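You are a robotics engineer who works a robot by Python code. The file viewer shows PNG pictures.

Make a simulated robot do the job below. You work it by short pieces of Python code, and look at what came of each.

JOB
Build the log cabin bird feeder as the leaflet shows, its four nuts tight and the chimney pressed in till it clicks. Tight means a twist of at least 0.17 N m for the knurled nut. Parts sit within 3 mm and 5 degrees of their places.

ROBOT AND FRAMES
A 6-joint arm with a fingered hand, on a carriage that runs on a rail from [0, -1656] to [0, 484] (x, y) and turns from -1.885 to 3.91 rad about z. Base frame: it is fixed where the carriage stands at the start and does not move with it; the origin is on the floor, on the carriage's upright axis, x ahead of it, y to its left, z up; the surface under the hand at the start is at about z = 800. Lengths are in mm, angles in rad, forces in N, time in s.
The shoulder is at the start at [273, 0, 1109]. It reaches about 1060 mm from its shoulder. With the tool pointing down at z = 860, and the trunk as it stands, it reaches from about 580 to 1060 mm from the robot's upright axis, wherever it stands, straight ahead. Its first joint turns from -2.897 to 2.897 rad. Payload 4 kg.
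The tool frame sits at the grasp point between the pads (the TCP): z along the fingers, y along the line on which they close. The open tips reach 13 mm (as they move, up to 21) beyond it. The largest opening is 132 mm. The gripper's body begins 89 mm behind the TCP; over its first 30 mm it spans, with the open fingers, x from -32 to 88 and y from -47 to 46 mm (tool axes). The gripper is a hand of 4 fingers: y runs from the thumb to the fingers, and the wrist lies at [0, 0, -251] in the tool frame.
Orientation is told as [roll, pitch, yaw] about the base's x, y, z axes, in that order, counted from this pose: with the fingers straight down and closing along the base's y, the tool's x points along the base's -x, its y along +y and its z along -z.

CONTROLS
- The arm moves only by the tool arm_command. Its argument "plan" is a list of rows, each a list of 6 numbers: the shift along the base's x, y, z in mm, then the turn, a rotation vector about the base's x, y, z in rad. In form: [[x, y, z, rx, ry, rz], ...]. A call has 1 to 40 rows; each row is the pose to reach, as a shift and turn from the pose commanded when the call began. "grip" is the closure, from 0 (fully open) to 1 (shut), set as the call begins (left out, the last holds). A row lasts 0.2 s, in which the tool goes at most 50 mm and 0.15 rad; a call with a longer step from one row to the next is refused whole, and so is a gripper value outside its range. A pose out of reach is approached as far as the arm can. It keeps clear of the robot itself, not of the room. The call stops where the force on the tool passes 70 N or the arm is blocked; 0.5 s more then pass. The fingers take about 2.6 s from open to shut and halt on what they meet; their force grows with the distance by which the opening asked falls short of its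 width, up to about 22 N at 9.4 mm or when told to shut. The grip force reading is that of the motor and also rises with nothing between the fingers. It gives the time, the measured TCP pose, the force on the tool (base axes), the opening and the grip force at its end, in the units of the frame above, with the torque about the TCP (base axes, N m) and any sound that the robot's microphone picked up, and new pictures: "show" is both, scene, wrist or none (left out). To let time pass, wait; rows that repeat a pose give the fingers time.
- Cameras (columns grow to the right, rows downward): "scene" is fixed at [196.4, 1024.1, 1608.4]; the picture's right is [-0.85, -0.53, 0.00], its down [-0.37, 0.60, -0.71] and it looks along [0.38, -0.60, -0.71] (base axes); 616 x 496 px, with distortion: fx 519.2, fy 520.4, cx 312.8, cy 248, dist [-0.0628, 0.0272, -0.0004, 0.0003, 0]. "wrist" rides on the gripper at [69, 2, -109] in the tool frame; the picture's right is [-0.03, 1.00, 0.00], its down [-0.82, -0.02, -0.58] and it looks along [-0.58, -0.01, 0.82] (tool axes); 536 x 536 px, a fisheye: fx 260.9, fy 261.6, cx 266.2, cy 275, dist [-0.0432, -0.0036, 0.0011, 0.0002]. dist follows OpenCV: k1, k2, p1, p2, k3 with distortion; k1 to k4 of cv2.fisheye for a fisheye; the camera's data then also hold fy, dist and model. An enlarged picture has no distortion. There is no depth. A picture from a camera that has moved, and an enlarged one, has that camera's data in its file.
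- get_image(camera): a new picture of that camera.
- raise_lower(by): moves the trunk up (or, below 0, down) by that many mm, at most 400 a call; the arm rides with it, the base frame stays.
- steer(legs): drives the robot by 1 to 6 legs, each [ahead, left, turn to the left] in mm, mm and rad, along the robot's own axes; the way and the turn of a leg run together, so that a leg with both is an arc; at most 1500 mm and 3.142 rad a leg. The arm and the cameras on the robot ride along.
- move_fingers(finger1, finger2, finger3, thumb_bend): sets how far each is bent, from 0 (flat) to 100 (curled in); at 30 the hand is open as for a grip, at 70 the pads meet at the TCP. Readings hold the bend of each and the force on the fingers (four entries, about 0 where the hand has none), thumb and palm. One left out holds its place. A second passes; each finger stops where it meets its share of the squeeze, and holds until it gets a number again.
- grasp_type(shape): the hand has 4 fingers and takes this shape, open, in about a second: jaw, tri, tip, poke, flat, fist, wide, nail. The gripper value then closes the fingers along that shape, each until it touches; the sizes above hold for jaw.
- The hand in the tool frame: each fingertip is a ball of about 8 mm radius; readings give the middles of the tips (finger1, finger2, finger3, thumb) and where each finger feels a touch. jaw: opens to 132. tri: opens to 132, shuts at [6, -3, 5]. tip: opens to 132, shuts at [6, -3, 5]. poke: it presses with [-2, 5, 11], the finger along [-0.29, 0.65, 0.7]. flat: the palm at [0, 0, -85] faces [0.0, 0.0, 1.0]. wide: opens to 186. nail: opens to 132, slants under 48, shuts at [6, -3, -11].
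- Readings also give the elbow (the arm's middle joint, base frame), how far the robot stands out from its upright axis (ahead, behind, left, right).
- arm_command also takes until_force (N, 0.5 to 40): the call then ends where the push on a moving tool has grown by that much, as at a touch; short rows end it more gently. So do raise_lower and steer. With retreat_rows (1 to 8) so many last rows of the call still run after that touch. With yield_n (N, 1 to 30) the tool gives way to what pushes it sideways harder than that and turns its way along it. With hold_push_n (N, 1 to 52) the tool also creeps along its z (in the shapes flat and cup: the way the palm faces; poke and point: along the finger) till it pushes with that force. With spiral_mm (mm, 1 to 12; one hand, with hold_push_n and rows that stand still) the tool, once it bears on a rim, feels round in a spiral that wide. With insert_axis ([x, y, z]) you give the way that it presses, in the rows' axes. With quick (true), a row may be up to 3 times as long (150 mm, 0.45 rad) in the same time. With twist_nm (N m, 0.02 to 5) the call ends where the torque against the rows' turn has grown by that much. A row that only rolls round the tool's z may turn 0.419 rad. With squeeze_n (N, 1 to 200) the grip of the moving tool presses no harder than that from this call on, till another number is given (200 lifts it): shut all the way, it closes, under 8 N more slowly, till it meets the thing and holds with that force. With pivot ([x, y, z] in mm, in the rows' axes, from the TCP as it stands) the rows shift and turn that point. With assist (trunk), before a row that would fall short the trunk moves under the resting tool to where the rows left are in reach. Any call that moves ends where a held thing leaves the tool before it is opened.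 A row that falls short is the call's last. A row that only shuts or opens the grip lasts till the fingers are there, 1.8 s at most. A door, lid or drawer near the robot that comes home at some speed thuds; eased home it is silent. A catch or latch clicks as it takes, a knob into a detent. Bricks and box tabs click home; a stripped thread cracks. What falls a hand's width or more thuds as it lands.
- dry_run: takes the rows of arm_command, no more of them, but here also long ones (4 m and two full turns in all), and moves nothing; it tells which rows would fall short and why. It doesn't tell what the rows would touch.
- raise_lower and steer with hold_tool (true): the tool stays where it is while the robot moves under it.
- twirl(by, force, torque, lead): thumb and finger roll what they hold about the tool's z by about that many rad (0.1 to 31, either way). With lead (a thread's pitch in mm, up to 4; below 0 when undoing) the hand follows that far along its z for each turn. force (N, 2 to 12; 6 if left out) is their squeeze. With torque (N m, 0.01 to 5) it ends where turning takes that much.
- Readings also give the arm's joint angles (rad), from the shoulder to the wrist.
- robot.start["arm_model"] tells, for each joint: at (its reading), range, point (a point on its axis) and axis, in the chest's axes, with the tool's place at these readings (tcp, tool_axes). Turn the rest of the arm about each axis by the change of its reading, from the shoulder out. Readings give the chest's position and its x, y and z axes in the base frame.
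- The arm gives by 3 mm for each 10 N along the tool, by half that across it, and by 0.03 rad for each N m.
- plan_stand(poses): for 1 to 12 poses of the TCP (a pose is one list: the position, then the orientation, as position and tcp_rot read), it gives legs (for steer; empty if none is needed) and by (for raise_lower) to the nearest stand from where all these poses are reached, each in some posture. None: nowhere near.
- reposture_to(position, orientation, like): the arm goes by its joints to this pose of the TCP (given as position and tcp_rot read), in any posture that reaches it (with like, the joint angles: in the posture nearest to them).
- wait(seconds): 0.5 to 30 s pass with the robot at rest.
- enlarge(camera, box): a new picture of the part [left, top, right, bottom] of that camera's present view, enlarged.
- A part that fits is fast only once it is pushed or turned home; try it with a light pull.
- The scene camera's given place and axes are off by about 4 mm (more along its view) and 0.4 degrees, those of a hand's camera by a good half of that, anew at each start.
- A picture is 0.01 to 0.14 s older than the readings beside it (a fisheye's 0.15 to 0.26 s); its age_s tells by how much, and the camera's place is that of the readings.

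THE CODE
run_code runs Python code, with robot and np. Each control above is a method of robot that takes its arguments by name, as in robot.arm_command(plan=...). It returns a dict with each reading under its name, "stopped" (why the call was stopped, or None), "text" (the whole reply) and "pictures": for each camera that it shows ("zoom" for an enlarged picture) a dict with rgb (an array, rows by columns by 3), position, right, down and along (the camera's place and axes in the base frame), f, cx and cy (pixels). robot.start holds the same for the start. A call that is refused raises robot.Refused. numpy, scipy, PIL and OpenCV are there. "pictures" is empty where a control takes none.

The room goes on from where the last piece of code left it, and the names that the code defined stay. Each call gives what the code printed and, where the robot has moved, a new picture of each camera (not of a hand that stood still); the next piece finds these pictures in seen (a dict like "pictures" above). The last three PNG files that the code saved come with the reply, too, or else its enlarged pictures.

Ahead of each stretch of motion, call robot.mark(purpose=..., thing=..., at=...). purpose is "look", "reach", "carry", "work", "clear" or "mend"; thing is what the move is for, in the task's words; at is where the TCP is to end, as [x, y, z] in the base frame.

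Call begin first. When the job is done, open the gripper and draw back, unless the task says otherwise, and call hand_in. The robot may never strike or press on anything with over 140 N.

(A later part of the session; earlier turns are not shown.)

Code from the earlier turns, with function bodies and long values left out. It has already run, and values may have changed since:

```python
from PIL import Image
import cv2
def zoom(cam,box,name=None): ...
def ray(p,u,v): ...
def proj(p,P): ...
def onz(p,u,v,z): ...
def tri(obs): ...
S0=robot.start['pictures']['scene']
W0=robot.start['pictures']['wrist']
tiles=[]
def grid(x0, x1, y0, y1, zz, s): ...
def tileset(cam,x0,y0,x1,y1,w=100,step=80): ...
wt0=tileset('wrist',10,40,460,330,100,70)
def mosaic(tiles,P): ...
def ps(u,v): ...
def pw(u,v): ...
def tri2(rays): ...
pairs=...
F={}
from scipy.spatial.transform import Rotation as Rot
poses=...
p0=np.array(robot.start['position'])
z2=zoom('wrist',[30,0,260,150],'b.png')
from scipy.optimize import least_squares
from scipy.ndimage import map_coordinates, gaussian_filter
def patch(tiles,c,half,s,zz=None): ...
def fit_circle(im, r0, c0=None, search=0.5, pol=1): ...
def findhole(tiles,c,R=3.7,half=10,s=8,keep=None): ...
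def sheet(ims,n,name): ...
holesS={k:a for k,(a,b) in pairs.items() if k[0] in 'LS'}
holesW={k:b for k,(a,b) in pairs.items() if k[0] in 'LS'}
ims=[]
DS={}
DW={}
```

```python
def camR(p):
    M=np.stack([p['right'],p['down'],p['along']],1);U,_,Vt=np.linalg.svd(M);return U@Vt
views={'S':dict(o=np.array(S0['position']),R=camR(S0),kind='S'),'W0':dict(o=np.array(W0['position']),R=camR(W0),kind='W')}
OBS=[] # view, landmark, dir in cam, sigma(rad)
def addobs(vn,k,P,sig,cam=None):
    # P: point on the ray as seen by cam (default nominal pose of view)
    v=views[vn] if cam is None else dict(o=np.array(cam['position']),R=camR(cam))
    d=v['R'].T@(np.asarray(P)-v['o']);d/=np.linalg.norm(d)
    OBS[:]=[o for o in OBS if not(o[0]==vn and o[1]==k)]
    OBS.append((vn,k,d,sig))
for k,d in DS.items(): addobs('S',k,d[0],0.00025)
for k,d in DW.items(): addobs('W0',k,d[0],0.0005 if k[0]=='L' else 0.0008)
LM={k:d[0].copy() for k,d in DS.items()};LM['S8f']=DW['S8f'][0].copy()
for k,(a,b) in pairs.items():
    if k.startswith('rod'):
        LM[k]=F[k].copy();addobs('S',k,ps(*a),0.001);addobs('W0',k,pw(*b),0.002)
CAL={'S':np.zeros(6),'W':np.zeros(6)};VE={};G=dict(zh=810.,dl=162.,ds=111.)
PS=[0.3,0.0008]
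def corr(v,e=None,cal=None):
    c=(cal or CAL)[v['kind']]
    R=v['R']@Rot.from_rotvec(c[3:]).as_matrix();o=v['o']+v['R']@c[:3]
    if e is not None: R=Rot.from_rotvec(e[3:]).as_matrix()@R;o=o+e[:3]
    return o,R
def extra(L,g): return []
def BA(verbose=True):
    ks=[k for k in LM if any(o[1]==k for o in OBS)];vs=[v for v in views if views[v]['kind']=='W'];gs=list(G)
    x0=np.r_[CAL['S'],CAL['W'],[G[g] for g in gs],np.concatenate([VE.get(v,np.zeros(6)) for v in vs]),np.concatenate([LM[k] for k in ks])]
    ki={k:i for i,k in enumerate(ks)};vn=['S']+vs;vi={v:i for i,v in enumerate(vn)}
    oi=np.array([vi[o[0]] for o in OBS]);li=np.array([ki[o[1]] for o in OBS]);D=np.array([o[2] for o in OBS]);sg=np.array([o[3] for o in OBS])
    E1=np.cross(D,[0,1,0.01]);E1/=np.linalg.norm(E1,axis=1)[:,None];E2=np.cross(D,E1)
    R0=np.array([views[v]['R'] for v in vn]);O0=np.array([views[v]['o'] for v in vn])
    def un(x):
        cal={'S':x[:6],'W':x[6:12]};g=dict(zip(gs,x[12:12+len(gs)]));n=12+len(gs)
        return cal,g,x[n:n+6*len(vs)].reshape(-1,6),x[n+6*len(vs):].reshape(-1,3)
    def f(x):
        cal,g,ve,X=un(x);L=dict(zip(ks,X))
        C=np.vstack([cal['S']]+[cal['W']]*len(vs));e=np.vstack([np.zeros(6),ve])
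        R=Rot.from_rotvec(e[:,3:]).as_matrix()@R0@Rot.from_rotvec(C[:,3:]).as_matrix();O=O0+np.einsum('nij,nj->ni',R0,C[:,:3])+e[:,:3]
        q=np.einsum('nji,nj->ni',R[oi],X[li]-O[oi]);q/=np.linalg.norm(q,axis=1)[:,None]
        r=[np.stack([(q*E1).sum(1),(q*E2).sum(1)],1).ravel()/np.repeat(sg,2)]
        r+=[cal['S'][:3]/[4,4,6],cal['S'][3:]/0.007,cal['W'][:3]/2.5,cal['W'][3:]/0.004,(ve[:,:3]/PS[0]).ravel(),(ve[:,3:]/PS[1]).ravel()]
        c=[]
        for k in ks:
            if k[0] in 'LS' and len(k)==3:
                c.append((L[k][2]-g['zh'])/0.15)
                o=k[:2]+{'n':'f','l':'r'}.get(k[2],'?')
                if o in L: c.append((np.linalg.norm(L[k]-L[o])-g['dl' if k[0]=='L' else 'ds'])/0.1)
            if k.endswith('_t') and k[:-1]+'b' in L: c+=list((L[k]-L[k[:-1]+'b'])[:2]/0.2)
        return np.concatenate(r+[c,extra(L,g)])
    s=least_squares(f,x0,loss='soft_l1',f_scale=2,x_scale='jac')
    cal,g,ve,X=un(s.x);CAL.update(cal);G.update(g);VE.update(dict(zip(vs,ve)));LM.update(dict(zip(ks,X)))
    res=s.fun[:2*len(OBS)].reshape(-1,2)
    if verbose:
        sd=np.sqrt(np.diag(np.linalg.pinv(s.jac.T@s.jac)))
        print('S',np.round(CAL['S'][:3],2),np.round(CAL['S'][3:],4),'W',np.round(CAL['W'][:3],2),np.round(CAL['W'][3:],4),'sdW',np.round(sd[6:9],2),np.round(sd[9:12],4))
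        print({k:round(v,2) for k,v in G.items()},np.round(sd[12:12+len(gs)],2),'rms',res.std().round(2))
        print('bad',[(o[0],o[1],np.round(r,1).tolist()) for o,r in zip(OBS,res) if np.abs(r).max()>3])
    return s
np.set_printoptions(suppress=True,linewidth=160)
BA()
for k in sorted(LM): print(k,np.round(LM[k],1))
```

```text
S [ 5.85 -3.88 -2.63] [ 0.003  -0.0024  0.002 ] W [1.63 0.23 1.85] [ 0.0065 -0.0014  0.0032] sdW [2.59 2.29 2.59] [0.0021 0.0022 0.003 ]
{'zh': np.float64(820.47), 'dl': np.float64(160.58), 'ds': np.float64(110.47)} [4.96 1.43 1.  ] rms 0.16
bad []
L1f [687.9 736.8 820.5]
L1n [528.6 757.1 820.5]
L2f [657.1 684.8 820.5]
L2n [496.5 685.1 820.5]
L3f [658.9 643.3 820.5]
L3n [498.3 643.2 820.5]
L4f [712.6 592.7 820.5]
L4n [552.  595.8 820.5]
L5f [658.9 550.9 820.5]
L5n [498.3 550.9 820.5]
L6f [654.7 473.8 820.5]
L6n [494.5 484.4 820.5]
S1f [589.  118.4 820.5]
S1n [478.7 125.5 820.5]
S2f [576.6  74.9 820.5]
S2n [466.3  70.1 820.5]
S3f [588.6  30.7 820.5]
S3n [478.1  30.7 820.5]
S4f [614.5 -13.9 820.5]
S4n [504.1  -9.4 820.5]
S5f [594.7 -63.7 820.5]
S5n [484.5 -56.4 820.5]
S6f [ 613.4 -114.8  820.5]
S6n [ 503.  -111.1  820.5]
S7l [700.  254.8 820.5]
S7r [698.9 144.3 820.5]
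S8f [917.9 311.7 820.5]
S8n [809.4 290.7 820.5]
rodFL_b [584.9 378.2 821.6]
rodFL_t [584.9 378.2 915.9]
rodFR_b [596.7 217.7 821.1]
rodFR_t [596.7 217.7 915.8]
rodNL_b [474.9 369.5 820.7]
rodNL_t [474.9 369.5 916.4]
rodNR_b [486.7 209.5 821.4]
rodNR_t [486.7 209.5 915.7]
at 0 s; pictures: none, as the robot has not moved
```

```python
R0=np.diag([-1.,1,-1])
def Rrpy(a): return Rot.from_euler('xyz',a).as_matrix()
ST={'r':robot.start}
def pos(): return np.array(ST['r']['position'],float)
def rpy(): return np.array(ST['r']['tcp_rot'],float)
def Rtool(): return Rrpy(rpy())@R0
def rep(r,full=False):
    ST['r']=r
    if full: print(r['text']);return r
    print('t',r['time'],'p',r['position'],'rot',r['tcp_rot'],'F',r['wrist_force'],'M',r['moment'],'w',r['grip_width'],'gf',r['grip_force'],'STOP' if r['stopped'] else '',r['stopped'] or '',[ (k,r[k]) for k in r if 'sound' in k or 'heard' in k])
    return r
robot.mark(purpose='reach',thing='short brown log',at=[699.5,199.5,815])
r=rep(robot.steer(legs=[[0,0,1.0]],hold_tool=True),True)
```

```text
time: 8.5
position: [590.8, 459.9, 1152.1]
tcp_rot: [-0.002, 0.002, 0.019]
wrist_force: [0.8, 0.4, 0.2]
moment: [0.0, 0.02, 0.01]
grip_width: 131.8
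grip_force: 0.0
shape: jaw
bend: [30.0, 30.0, 30.0, 30.0]
finger forces: [0.0, 0.0, 0.1, 0.0, 0.1, 0.0]
fingertips: [[18.6, 73.7, 4.7], [-17.9, 74.1, 5.1], [-17.7, -74.3, 4.9], [17.8, -74.6, 4.5]]
joint angles: [0.545, 0.241, 0.0, 1.724, 0.0, 1.18, -1.119]
elbow: [269.0, 295.7, 1510.1]
trunk travel left (down, up): [-425.0, 203.0]
robot x, y, heading: [-5.2, 2.5, 1.015]
stands out: [786.0, 1672.0, 487.0, 1104.0]
chest position: [143.5, 231.6, 1109.2]
chest axes: [[0.5267, 0.8501, 0.0], [-0.8501, 0.5267, 0.0], [0.0, 0.0, 1.0]]
at 9 s; pictures: scene, wrist
```

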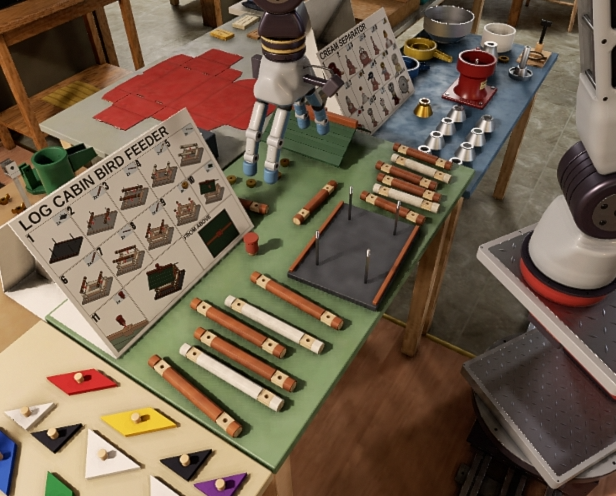

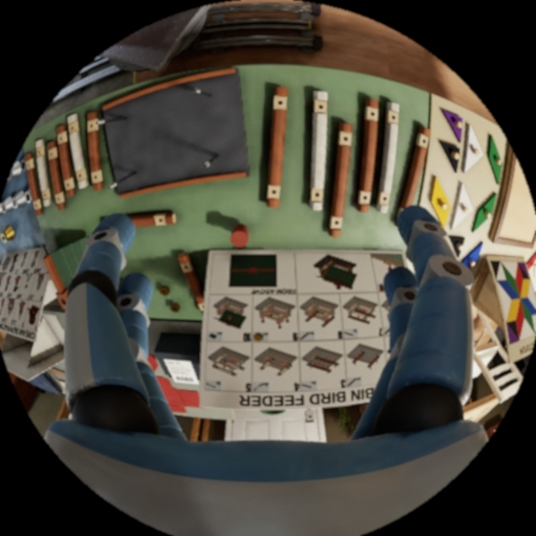

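```python
def fix(p,kind='W',e=None):
    o,R=corr(dict(o=np.array(p['position']),R=camR(p),kind=kind),e)
    q=dict(p);q.update(position=o,right=R[:,0],down=R[:,1],along=R[:,2]);return q
def wpic(): return robot.get_image(camera='wrist')['pictures']['wrist']
def zoomat(cam,full,P,w=90,e=None):
    kind='W' if cam=='wrist' else 'S'
    u,v=proj(fix(full,kind,e),P);W,Hh=(616,496) if cam=='scene' else (536,536)
    h=w if cam=='wrist' else int(w*0.8)
    a=int(np.clip(u-w/2,0,W-w));b=int(np.clip(v-h/2,0,Hh-h))
    return fix(zoom(cam,[a,b,a+w,b+h]),kind,e)
FULL={}
def newview(name):
    p=wpic();views[name]=dict(o=np.array(p['position']),R=camR(p),kind='W');FULL[name]=p;return p
def inview(p,P,maxang=1.05):
    d=P-p['position'];return np.arccos(d@p['along']/np.linalg.norm(d))<maxang
def lookholes(name,keys,half=9,maxe=0.13,show='a.png'):
    p=FULL[name];ims=[];out={}
    for k in keys:
        if not inview(p,LM[k]): continue
        try: zt=zoomat('wrist',p,LM[k],e=VE.get(name))
        except Exception as ex: print(k,ex);continue
        P,r_,e=findhole([zt],LM[k],half=half,keep=ims)
        im=ims[-1];c=im[im.shape[0]//2-50:im.shape[0]//2+50,im.shape[1]//2-50:im.shape[1]//2+50].reshape(-1,3).mean(0)
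        ok=e<maxe and 3.3<r_<4.1 and c[0]>c[2]*1.15
        cv2.putText(im,k+('' if ok else ' X'),(2,14),0,0.5,(255,255,255),1)
        if ok:
            dist=np.linalg.norm(P-zt['position']);addobs(name,k,P,max(0.0005,0.08/dist),cam=zt);out[k]=np.round(P-LM[k],1)[:2].tolist()
    if show and ims: sheet(ims,9,show)
    print(out)
def extra(L,g): return [(g['dl']-160)/0.3,(g['ds']-110)/0.2]
HK=[k for k in LM if k[0] in 'LS']
newview('W1');lookholes('W1',HK)
BA();print(np.round(VE['W0'],4),np.round(VE['W1'],4))
for p in [[534,30,815,0,0,0],[558,-113,815,0,0,0],[608,747,815,0,0,0],[481,290,870,0,0,-1.5],[481,290,950,0,0,-1.5],[487,210,930,0,0,0],[864,301,815,0,0,0.2],[925,240,805,0,0,0]]:
    r=robot.dry_run(plan=[list(np.array(p[:3])-pos())+[0,0,p[5]]]);print(p,r['text'].split('\n')[0])
```

```text
{'L1n': [-0.8, -1.7], 'L2f': [-1.1, -1.2], 'L2n': [-0.7, -1.4], 'L3f': [-1.3, -1.2], 'L3n': [-0.6, -1.1], 'L4f': [-1.4, -1.0], 'L4n': [-0.8, -1.0], 'L5f': [-1.1, -0.8], 'L5n': [-0.7, -0.8], 'L6f': [-1.0, -0.6], 'L6n': [-0.6, -0.6], 'S1f': [-0.7, -0.0], 'S2f': [-0.8, 0.0], 'S7l': [-0.9, -0.0], 'S8n': [-1.4, -0.0]}
S [ 6.16 -4.39 -0.14] [ 0.0028 -0.0025  0.0017] W [1.83 0.23 1.48] [ 0.006  -0.0007  0.0036] sdW [2.47 2.28 2.43] [0.0019 0.0022 0.003 ]
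{'zh': np.float64(821.85), 'dl': np.float64(159.99), 'ds': np.float64(110.03)} [2.49 0.24 0.16] rms 0.18
bad []
[-0.0919 -0.0627 -0.47   -0.0004  0.0008  0.    ] [ 0.1078  0.0906  0.4392  0.0005 -0.0006 -0.0001]
[534, 30, 815, 0, 0, 0] every row is in reach
[558, -113, 815, 0, 0, 0] every row is in reach
[608, 747, 815, 0, 0, 0] every row is in reach
[481, 290, 870, 0, 0, -1.5] every row is in reach
[481, 290, 950, 0, 0, -1.5] every row is in reach
[487, 210, 930, 0, 0, 0] every row is in reach
[864, 301, 815, 0, 0, 0.2] every row is in reach
[925, 240, 805, 0, 0, 0] every row is in reach
at 9 s; pictures: scene, wrist, a.png
```

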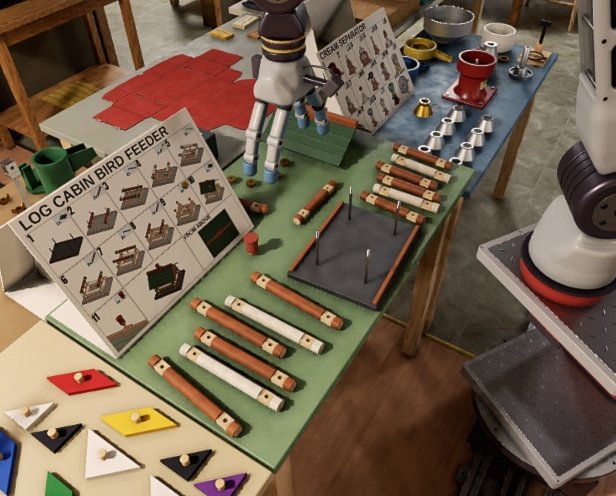

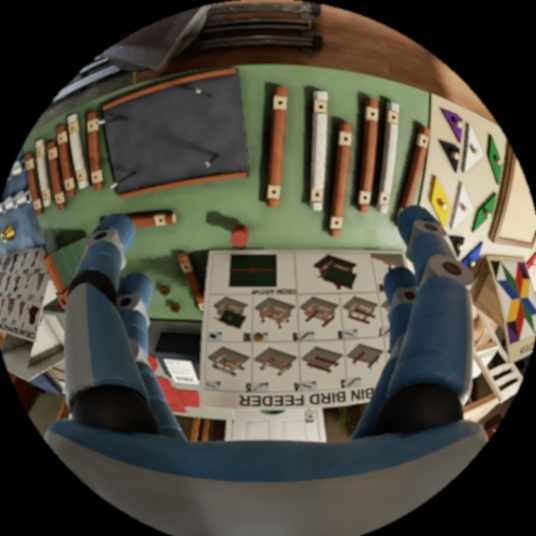

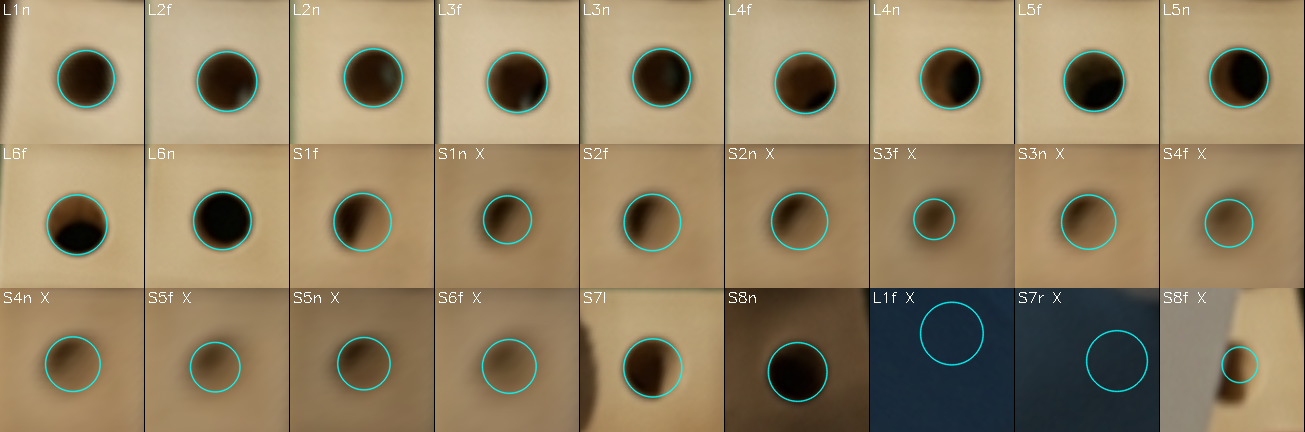

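```python
PS[:]=[0.4,0.001]
def path_rows(wps,vmax=42,wmax=0.13,rad=30,ramp=1.5,p0=None,Rc=None):
    # wps: list of (pos, R(3x3 base-turn from R0) or yaw or None)
    p0=pos() if p0 is None else p0;Rc=Rrpy(rpy()) if Rc is None else Rc
    pts=[np.zeros(6)];last=Rc;lv=np.zeros(3)
    for p,o in wps:
        if o is not None:
            Rn=Rrpy([0,0,o]) if np.isscalar(o) else (Rrpy(o) if np.ndim(o)==1 else o)
            lv=Rot.from_matrix(Rn@Rc.T).as_rotvec()
        pts.append(np.r_[np.array(p,float)-p0,lv])
    pts=np.array(pts);cur=[pts[0]]
    for i in range(1,len(pts)-1):
        a,b,c=pts[i-1],pts[i],pts[i+1];la=np.linalg.norm((b-a)[:3]);lc=np.linalg.norm((c-b)[:3])
        rr=rad[i-1] if np.ndim(rad) else rad
        A=b+(a-b)*min(0.5,rr/max(la,1e-6));C=b+(c-b)*min(0.5,rr/max(lc,1e-6))
        for t in np.linspace(0,1,12): cur.append((1-t)**2*A+2*t*(1-t)*b+t*t*C)
    cur.append(pts[-1]);cur=np.array(cur);d=np.diff(cur,axis=0)
    s=np.r_[0,np.cumsum(np.maximum(np.linalg.norm(d[:,:3],axis=1)/vmax,np.linalg.norm(d[:,3:],axis=1)/wmax)+1e-9)]
    S=s[-1];n=max(1,int(np.ceil(S+min(ramp,S*1.0)))) 
    t=np.linspace(0,n,n*20+1);v=np.minimum(1,np.minimum(t,n-t)/max(ramp,1e-3)+1e-3);u=np.cumsum(v);u=(u-u[0])/(u[-1]-u[0])*S
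    ss=u[20::20]
    return np.stack([np.interp(ss,s,cur[:,j]) for j in range(6)],1)
def go(wps,grip=None,vmax=42,wmax=0.13,rad=30,ramp=1.5,dry=False,**kw):
    rows=path_rows(wps,vmax,wmax,rad,ramp)
    if dry: print(len(rows),robot.dry_run(plan=rows.tolist())['text']);return
    if grip is not None: kw['grip']=float(grip)
    return rep(robot.arm_command(plan=rows.tolist(),**kw))
def gw(w): return 1-w/132
def logpose(n):
    a,b=(LM[n+'n'],LM[n+'f']) if n+'n' in LM else (LM[n+'l'],LM[n+'r'])
    return (a+b)/2,np.arctan2(b[1]-a[1],b[0]-a[0])
c,yw=logpose('S7');print(c,yw)
go([([640,340,1020],-0.8)],grip=gw(46))
newview('W2');lookholes('W2',HK);print(ST['r']['fingertips'])
```

```text
[698.53489523 200.851999   821.84938159] -1.5815794434115744
t 10.6 p [639.4, 338.9, 1020.6] rot [-0.001, 0.003, -0.799] F [-0.7, -0.2, 0.1] M [-0.01, -0.03, -0.01] w 46.1 gf 0.1   []
{'L4f': [4.3, 1.9], 'L5f': [4.1, 1.8], 'L6f': [4.1, 1.9], 'S1n': [3.0, 1.4], 'S2n': [2.8, 1.2], 'S3n': [2.7, 1.1], 'S5n': [2.4, 0.6], 'S7l': [4.0, 1.0]}
[[17.9, 27.9, 5.1], [-17.9, 27.8, 5.0], [-18.3, -28.4, 5.3], [18.2, -32.0, 5.0]]
at 11 s; pictures: scene, wrist, a.png
```

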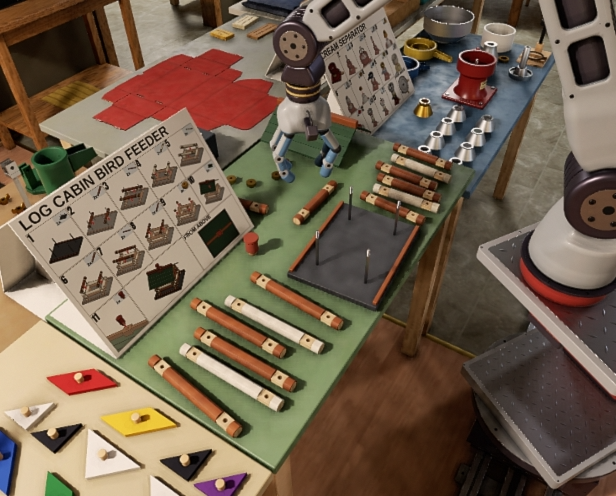

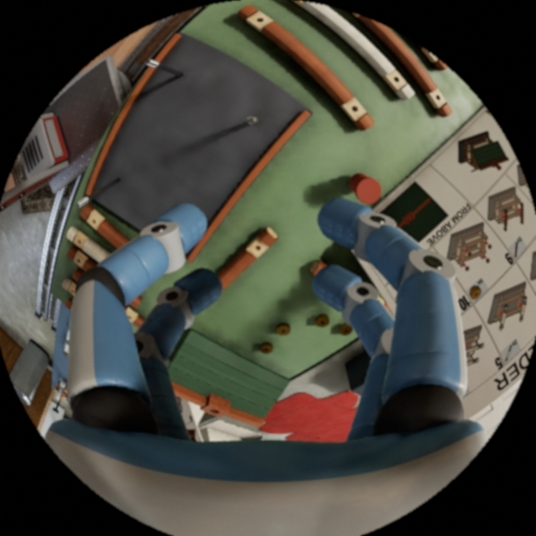

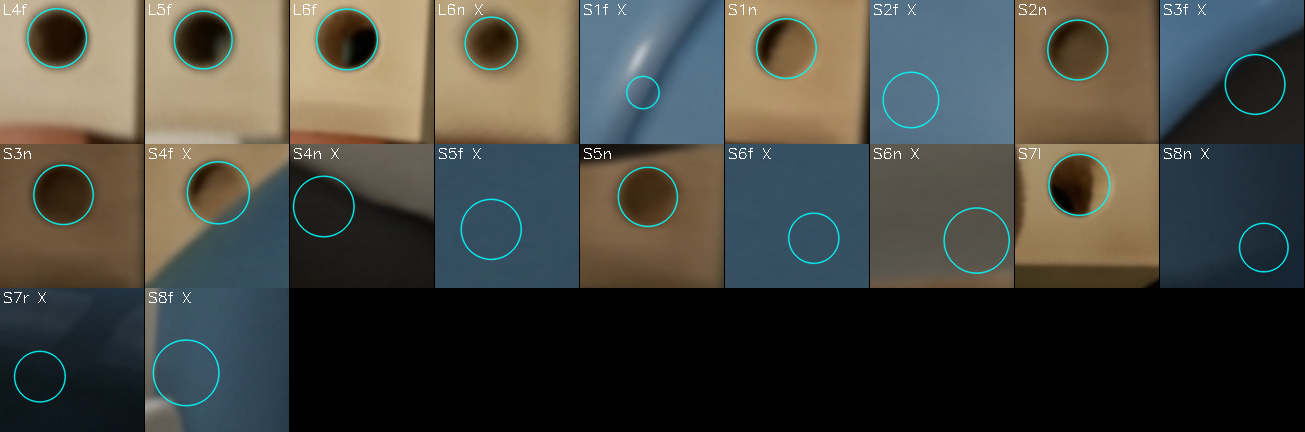

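```python
BA();print({k:np.round(v,4) for k,v in VE.items()})
lookholes('W2',HK,half=7,show=None);BA()
z1=zoom('scene',[255,95,365,190],'a.png')
ims=[]
for k in ['rodFL_t','rodNL_t','rodNR_t']:
    zt=zoomat('wrist',FULL['W2'],LM[k],w=60,e=VE['W2']);im=zt['rgb'].copy();u,v=proj(zt,LM[k]);cv2.circle(im,(int(u),int(v)),2,(255,0,0),-1);ims.append(im)
for k in ['rodFL_t','rodNL_t','rodNR_t']:
    zt=zoomat('scene',S0,LM[k],w=40);im=zt['rgb'].copy()[:,40:576];u,v=proj(zt,LM[k]);cv2.circle(im,(int(u)-40,int(v)),2,(255,0,0),-1);ims.append(im)
sheet(ims,3,'b.png')
r=robot.get_image(camera='scene');print(r['text'])
```

```text
S [ 5.55 -7.28  3.4 ] [ 0.0029 -0.0035  0.0015] W [-1.08  2.81  3.85] [0.0059 0.0002 0.0026] sdW [0.87 1.89 2.52] [0.0016 0.002  0.0028]
{'zh': np.float64(821.92), 'dl': np.float64(159.94), 'ds': np.float64(110.01)} [3.07 0.23 0.16] rms 0.2
bad []
{'W0': array([-0.0131,  0.0313, -0.2748, -0.0004,  0.0005, -0.0005]), 'W1': array([ 0.1785,  0.0863,  0.7432,  0.0005, -0.0008, -0.0006]), 'W2': array([-0.1506, -0.0521, -0.3395,  0.0005,  0.0004,  0.0011])}
{'L4f': [0.0, -0.0], 'L5f': [-0.1, -0.1], 'L6f': [0.1, 0.1], 'S1n': [-0.0, -0.0], 'S2n': [0.0, -0.0], 'S3n': [-0.1, 0.0], 'S4f': [-0.1, -0.6], 'S5n': [-0.1, -0.2], 'S7l': [0.2, -0.1]}
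S [ 5.4  -7.1   3.44] [ 0.0031 -0.0034  0.0014] W [-1.    3.02  3.98] [0.0064 0.0001 0.0024] sdW [0.86 1.9  2.55] [0.0015 0.002  0.0028]
{'zh': np.float64(821.89), 'dl': np.float64(159.93), 'ds': np.float64(110.02)} [3.12 0.23 0.16] rms 0.21
bad []
taken
at 11 s; pictures: a.png, b.png
```

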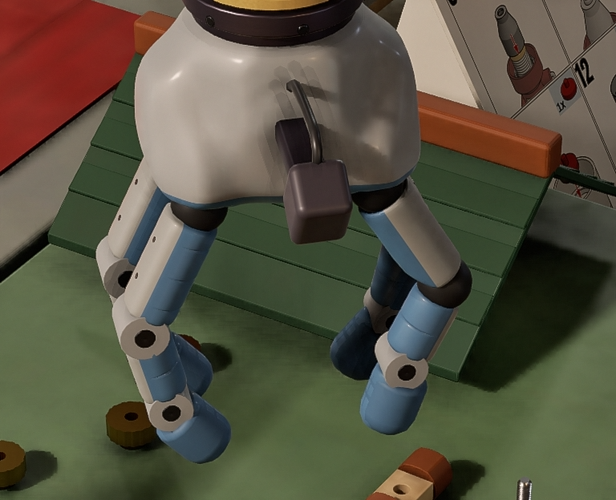

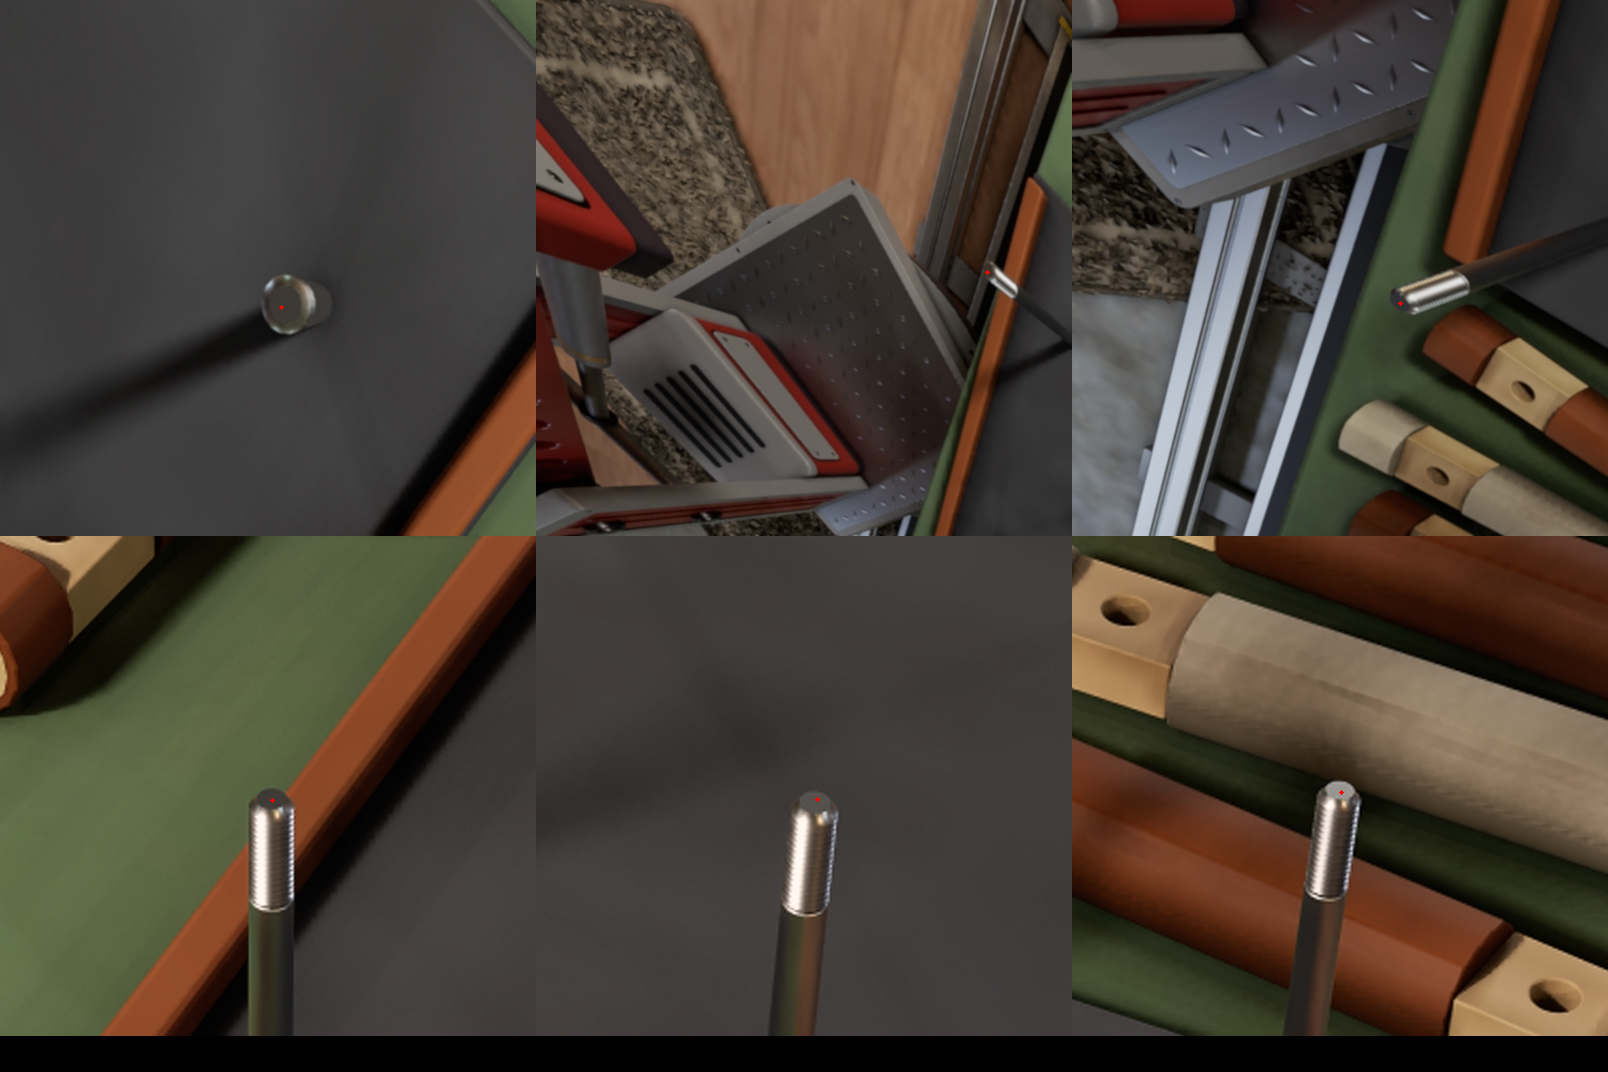

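```python
def addpix(vn,k,zt,u,v,sig): addobs(vn,k,zt['position']+300*ray(zt,u,v),sig,cam=zt)
for k,uv,sg in [('rodFL_t',(286,303),0.0006),('rodNL_t',(452,271),0.002),('rodNR_t',(326,298),0.001)]:
    zt=zoomat('wrist',FULL['W2'],LM[k],w=60,e=VE['W2']);addpix('W2',k,zt,*uv,sg)
for k,uv in [('rodFL_t',(271+40,797-536)),('rodNL_t',(814-536+40,800-536)),('rodNR_t',(1340-1072+40,790-536))]:
    zt=zoomat('scene',S0,LM[k],w=40);addpix('S',k,zt,*uv,0.0002)
ztFR=zoomat('scene',S0,LM['rodFR_t'],w=40);Image.fromarray(ztFR['rgb']).save('b.png')
BA()
c,yw=logpose('S7');print(c,yw)
go([([c[0],c[1],868],yw)])
newview('W3');lookholes('W3',HK);print(ST['r']['fingertips'])
```

```text
S [ 4.99 -7.01  3.58] [ 0.0032 -0.0033  0.0012] W [-0.94  3.46  4.32] [0.007  0.0002 0.0021] sdW [0.85 1.95 2.64] [0.0015 0.002  0.0027]
{'zh': np.float64(821.7), 'dl': np.float64(159.94), 'ds': np.float64(110.02)} [3.24 0.23 0.16] rms 0.23
bad []
[702.92255166 198.09178241 821.68723126] -1.5812476950060816
t 12.8 p [702.4, 198.5, 867.9] rot [-0.004, -0.003, -1.58] F [0.1, -0.2, 0.4] M [0.03, 0.05, -0.01] w 45.5 gf 0.1   []
{'S1f': [-2.6, 2.8], 'S1n': [-1.5, 3.4], 'S3f': [-2.9, 3.3], 'S4f': [-3.2, 3.4], 'S5f': [-3.2, 3.5], 'S6f': [-3.5, 3.8], 'S7l': [-2.9, 1.7], 'S8n': [-3.1, 1.0]}
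[[18.0, 30.3, 5.0], [-17.7, 29.5, 4.4], [-18.4, -29.9, 4.2], [18.3, -30.7, 4.8]]
at 13 s; pictures: scene, wrist, b.png, a.png
```

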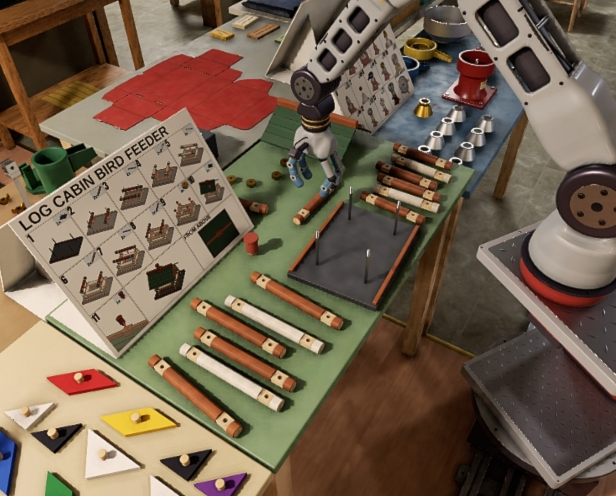

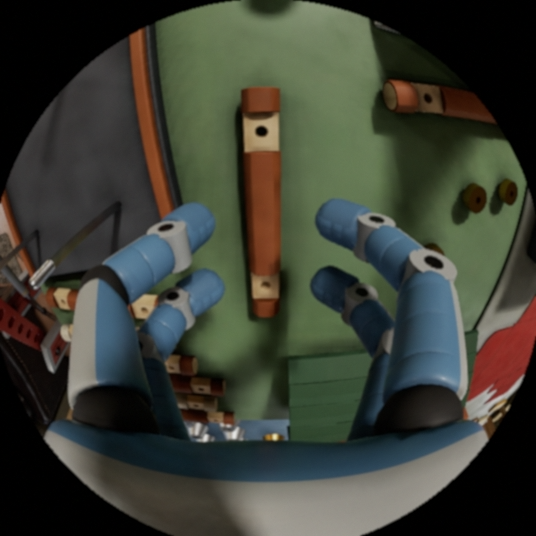

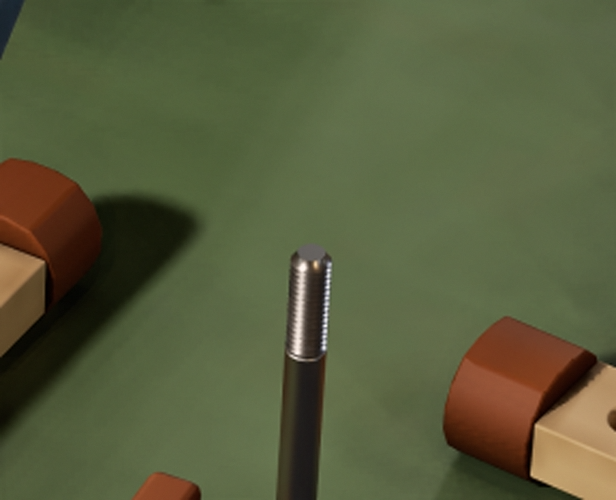

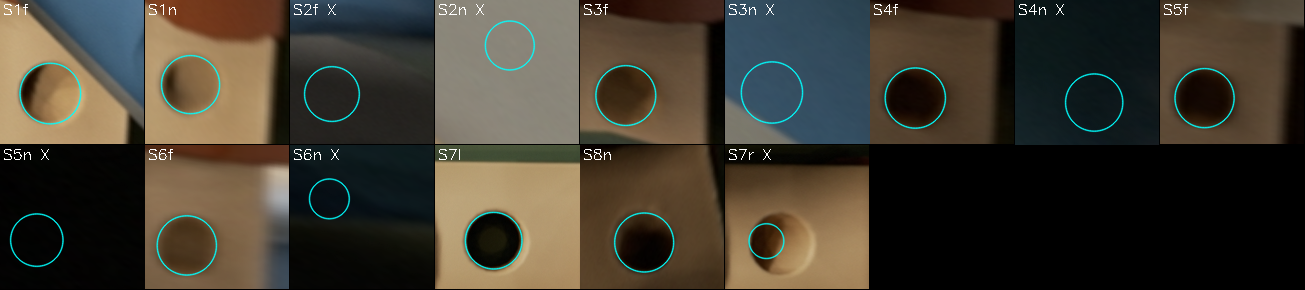

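```python
addpix('S','rodFR_t',ztFR,312,252,0.0002)
BA();print({k:np.round(v,4) for k,v in VE.items()})
ims=[]
for k in ['S7l','S7r']:
    zt=zoomat('wrist',FULL['W3'],LM[k],e=VE['W3']);im=patch([zt],LM[k],16,16)
    cv2.circle(im,(256,256),int(3.8*16),(0,255,255),1);ims.append(im)
zt=zoomat('wrist',FULL['W3'],LM['S8n']+[-20,0,-5],w=70,e=VE['W3']);ims.append(zt['rgb'])
for k in ['rodFR_t','rodNR_t']:
    zt=zoomat('wrist',FULL['W3'],LM[k],w=70,e=VE['W3']);im=zt['rgb'].copy();u,v=proj(zt,LM[k]);cv2.circle(im,(int(u),int(v)),2,(255,0,0),-1);ims.append(im)
ims.append(zoom('scene',[270,140,370,230])['rgb'][:,40:576])
sheet(ims,3,'a.png')
print(logpose('S7'))
```

```text
S [ 4.37 -5.22  1.69] [ 0.0032 -0.0035  0.0012] W [1.27 2.84 3.76] [0.0071 0.0004 0.0014] sdW [0.54 1.74 2.4 ] [0.001  0.0018 0.0024]
{'zh': np.float64(821.37), 'dl': np.float64(160.03), 'ds': np.float64(110.03)} [2.94 0.2  0.15] rms 0.24
bad []
{'W0': array([ 0.1156,  0.1064, -0.51  , -0.0001, -0.    , -0.0012]), 'W1': array([ 0.3015,  0.1313,  0.5738,  0.0008, -0.0014, -0.0013]), 'W2': array([-1.3453, -0.016 , -0.5309,  0.0014,  0.0013,  0.0007]), 'W3': array([ 0.3292, -0.172 ,  0.4324, -0.0001,  0.0006,  0.0021])}
(array([702.46747965, 200.33959036, 821.37154152]), np.float64(-1.5810098537316783))
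at 13 s; pictures: a.png
```

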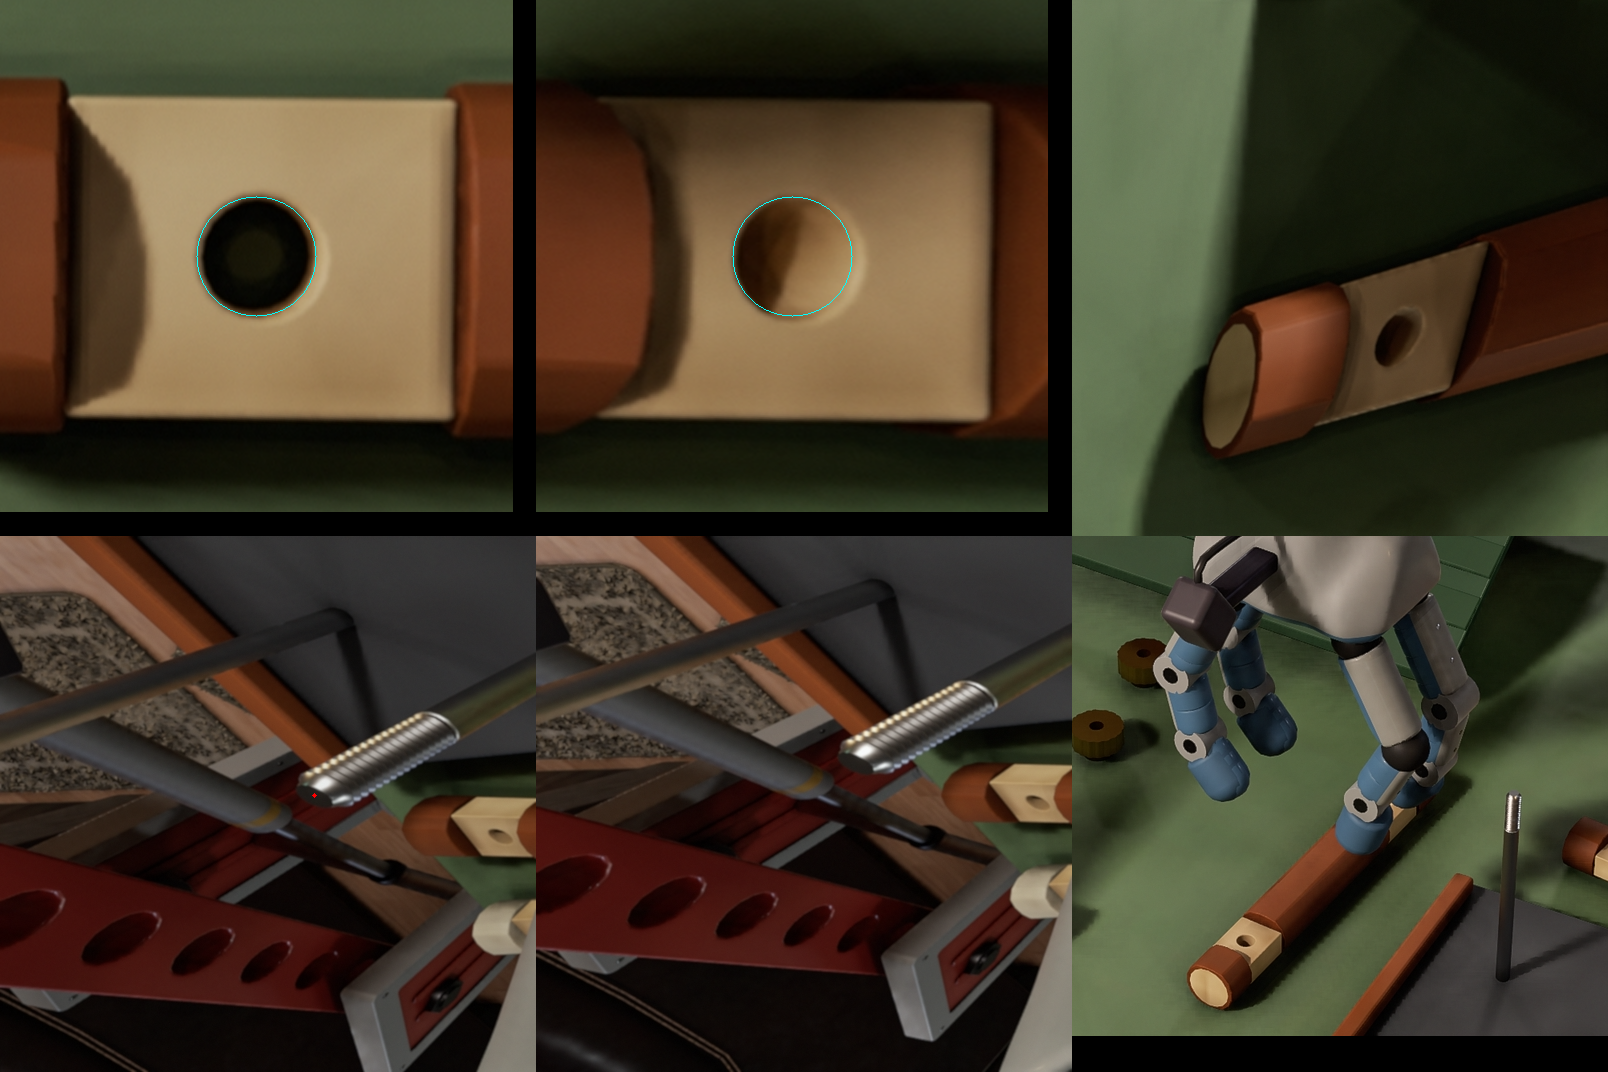

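```python
def tipsW(): return pos()+np.array(ST['r']['fingertips'])@Rtool().T
def drawball(im,zt,C,R,col=(255,255,0)):
    d=C-zt['position'];D=np.linalg.norm(d);d/=D;a=np.cross(d,[0.3,0.2,1]);a/=np.linalg.norm(a);b=np.cross(d,a)
    an=np.linspace(0,2*np.pi,60);rr=R*np.sqrt(1-(R/D)**2)
    P=C-d*R*R/D+rr*(np.outer(np.cos(an),a)+np.outer(np.sin(an),b))
    for u,v in proj(zt,P): cv2.circle(im,(int(round(u)),int(round(v))),1,col,-1)
ims=[];TZ=[]
for C in tipsW():
    zt=zoomat('wrist',FULL['W3'],C,w=110);im=zt['rgb'].copy();drawball(im,zt,C,8);ims.append(im);TZ.append(zt)
zt=zoomat('scene',S0,pos()+[0,0,10],w=60);im=zt['rgb'].copy()
for C in tipsW(): drawball(im,zt,C,8)
ims.append(im[:,40:576])
sheet(ims,3,'a.png')
```

```text
at 13 s; pictures: a.png
```

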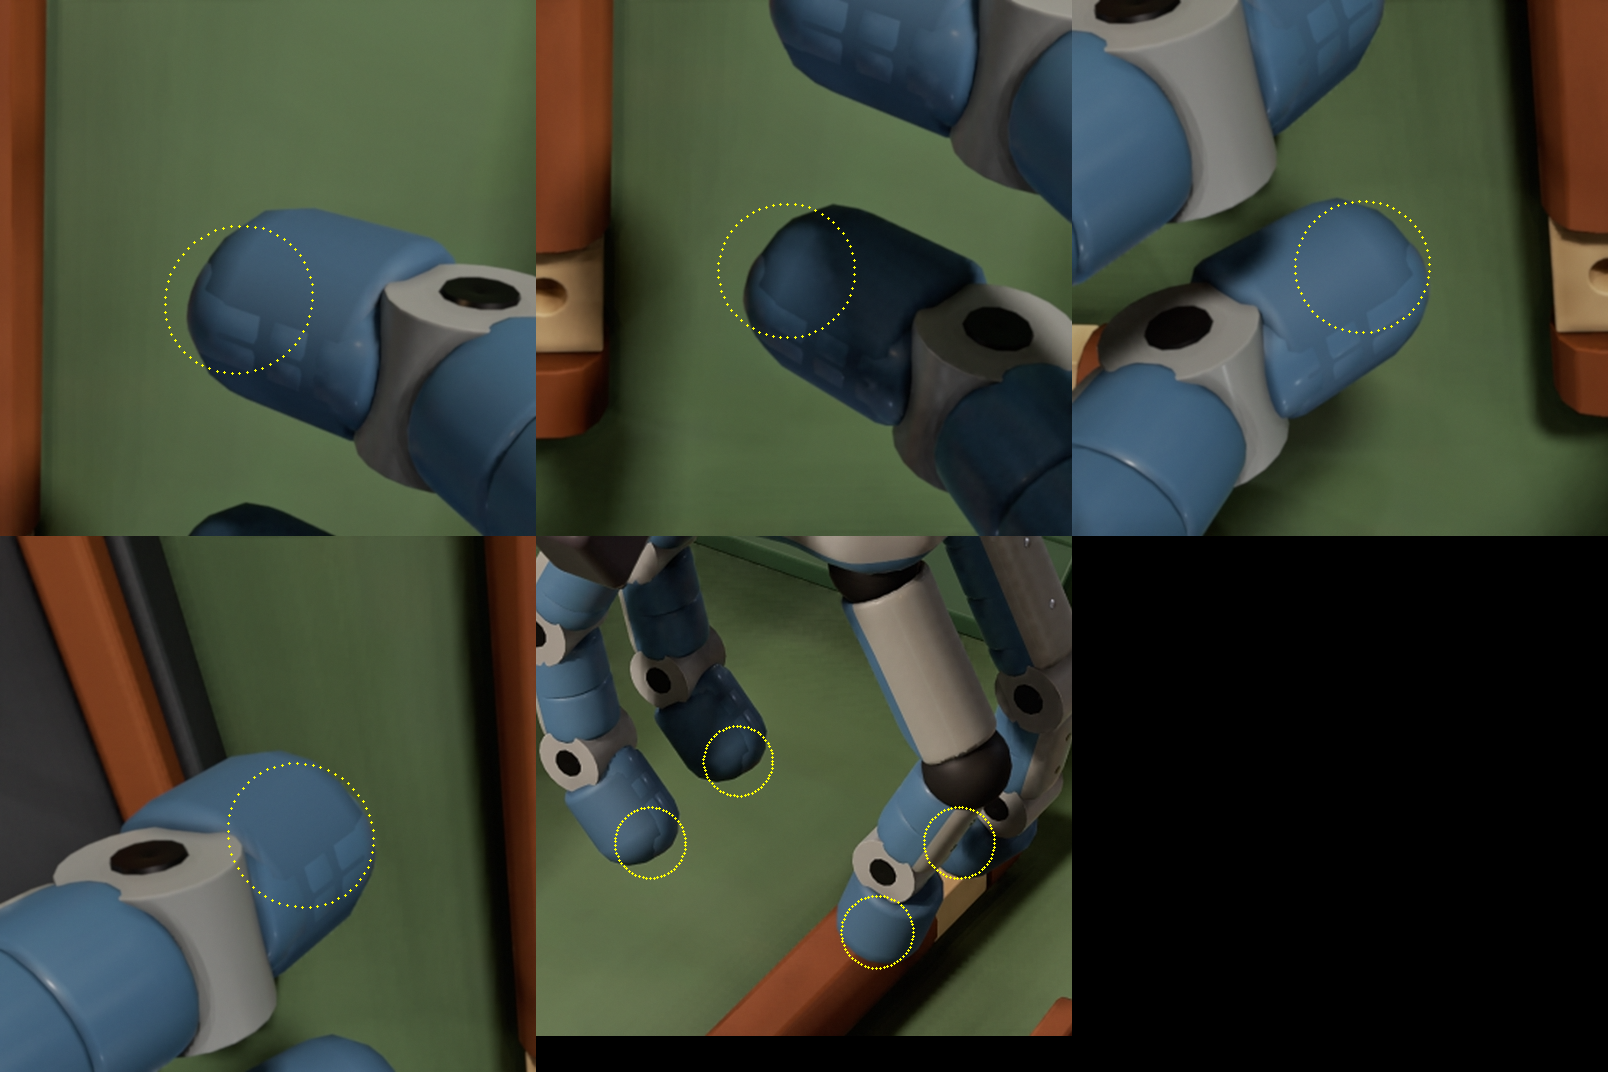

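```python
PS[:]=[0.6,0.0015]
CMD={'p':pos()+VE['W3'][:3],'R':Rrpy(rpy())}
LOG=[]
def send(rows,k=0.35,**kw):
    rows=np.array(rows,float);r=robot.arm_command(plan=rows.tolist(),**kw);rep(r)
    pp=CMD['p']+rows[-1,:3];Rp=Rot.from_rotvec(rows[-1,3:]).as_matrix()@CMD['R']
    dp=pos()-pp;dr=Rot.from_matrix(Rrpy(rpy())@Rp.T).as_rotvec()
    kk=np.full(3,k)
    if r['stopped'] or 'hold_push_n' in kw or 'yield_n' in kw: kk[:]=1
    kk[np.abs(dp)>2.5]=1
    CMD['p']=pp+kk*dp;CMD['R']=Rot.from_rotvec(dr*(1 if np.abs(dr).max()>0.012 else k)).as_matrix()@Rp
    LOG.append((r['time'],dp,dr));print('   meas-cmd',np.round(dp,1),np.round(dr,4))
    return r
def go(wps,grip=None,vmax=42,wmax=0.13,rad=30,ramp=1.5,dry=False,**kw):
    rows=path_rows(wps,vmax,wmax,rad,ramp,CMD['p'],CMD['R'])
    if dry: print(len(rows),robot.dry_run(plan=rows.tolist())['text']);return
    if grip is not None: kw['grip']=float(grip)
    return send(rows,**kw)
BA();c,yw=logpose('S7');print(c,yw)
go([([c[0],c[1],822],yw)],vmax=25)
rows=[[0,0,-d,0,0,0] for d in np.arange(1.2,14,1.2)]
r=send(rows+[[0,0,rows[-1][2]+3,0,0,0]],until_force=2,retreat_rows=1);print(r['text'])
```

```text
S [ 4.09 -5.24  1.72] [ 0.0032 -0.0033  0.0013] W [1.27 2.81 3.72] [0.0071 0.0001 0.0014] sdW [0.67 1.76 2.41] [0.0011 0.0019 0.0025]
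{'zh': np.float64(821.39), 'dl': np.float64(160.01), 'ds': np.float64(110.03)} [2.94 0.21 0.15] rms 0.22
bad []
[702.42291595 200.37672955 821.39709223] -1.5811931907175993
t 14.0 p [702.8, 201.3, 821.1] rot [0.005, 0.002, -1.579] F [-0.7, -0.2, 0.5] M [0.0, -0.01, 0.0] w 45.5 gf 0.2   []
   meas-cmd [ 0.4  0.9 -0.9] [ 0.002  -0.005   0.0022]
t 16.3 p [702.5, 201.1, 819.2] rot [0.005, 0.002, -1.579] F [-0.2, 0.3, 0.2] M [0.0, 0.01, 0.01] w 45.0 gf 0.1   []
   meas-cmd [-0.1  0.4  7.7] [ 0.0013 -0.0033  0.0014]
time: 16.3
position: [702.5, 201.1, 819.2]
tcp_rot: [0.005, 0.002, -1.579]
wrist_force: [-0.2, 0.3, 0.2]
moment: [0.0, 0.01, 0.01]
grip_width: 45.0
grip_force: 0.1
shape: jaw
bend: [57.0, 56.0, 57.0, 56.0]
finger forces: [0.0, 0.0, 0.0, 0.0, 0.0, 0.0]
fingertips: [[18.0, 30.3, 5.0], [-18.7, 30.8, 6.7], [-18.4, -29.9, 4.2], [18.3, -30.7, 4.8]]
joint angles: [1.073, 0.806, 0.0, 1.805, 0.007, 0.525, -0.056]
elbow: [478.1, 213.8, 1373.3]
joints allow a turn about the tool's z of: [2.967, -2.967]
a touch in row 7; it went on from row 12
trunk travel left (down, up): [-425.0, 203.0]
robot x, y, heading: [-5.2, 2.5, 1.015]
stands out: [676.0, 1672.0, 487.0, 1104.0]
chest position: [143.6, 231.5, 1109.3]
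chest axes: [[0.5269, 0.8499, 0.0], [-0.8499, 0.5269, 0.0], [0.0, 0.0, 1.0]]
at 16 s; pictures: scene, wrist
```

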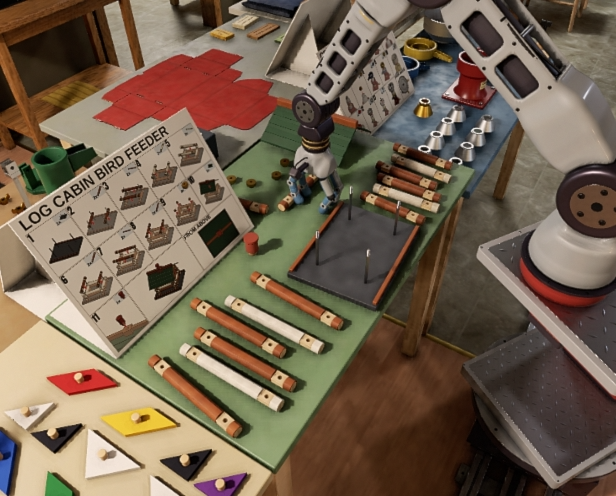

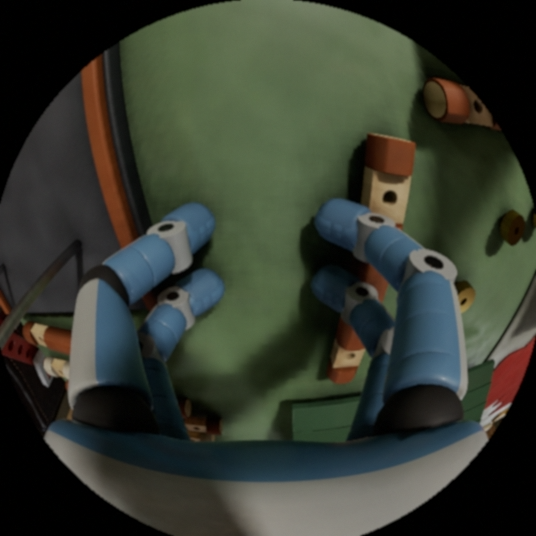

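```python
z1=zoom('scene',[255,130,385,235],'a.png')
t2=tileset('scene',200,110,450,320,102,80)
Image.fromarray(mosaic([fix(t,'S') for t in t2],grid(400,1000,-200,500,821,1.6))).save('b.png')
print(LOG)
print(path_rows([([c[0],c[1],822],yw)],25,0.13,30,1.5,np.array([702.7,198.3,868.3]),Rrpy([-0.004,-0.003,-1.58])))
```

```text
[(14.0, array([ 0.37708405,  0.92327045, -0.9       ]), array([ 0.00195341, -0.00501838,  0.00218819])), (16.3, array([-0.05489537,  0.40012579,  7.715     ]), array([ 0.00126972, -0.00326195,  0.00142232]))]
[[ -0.03885675   0.29122918  -6.49285843   0.00041519  -0.00056503  -0.00016648]
 [ -0.14130683   1.05908685 -23.61199185   0.00150987  -0.00205481  -0.00060544]
 [ -0.2419174    1.81315747 -40.42374731   0.00258489  -0.00351783  -0.00103651]
 [ -0.27708405   2.07672955 -46.3          0.00296065  -0.00402921  -0.00118719]]
at 16 s; pictures: a.png, b.png
```

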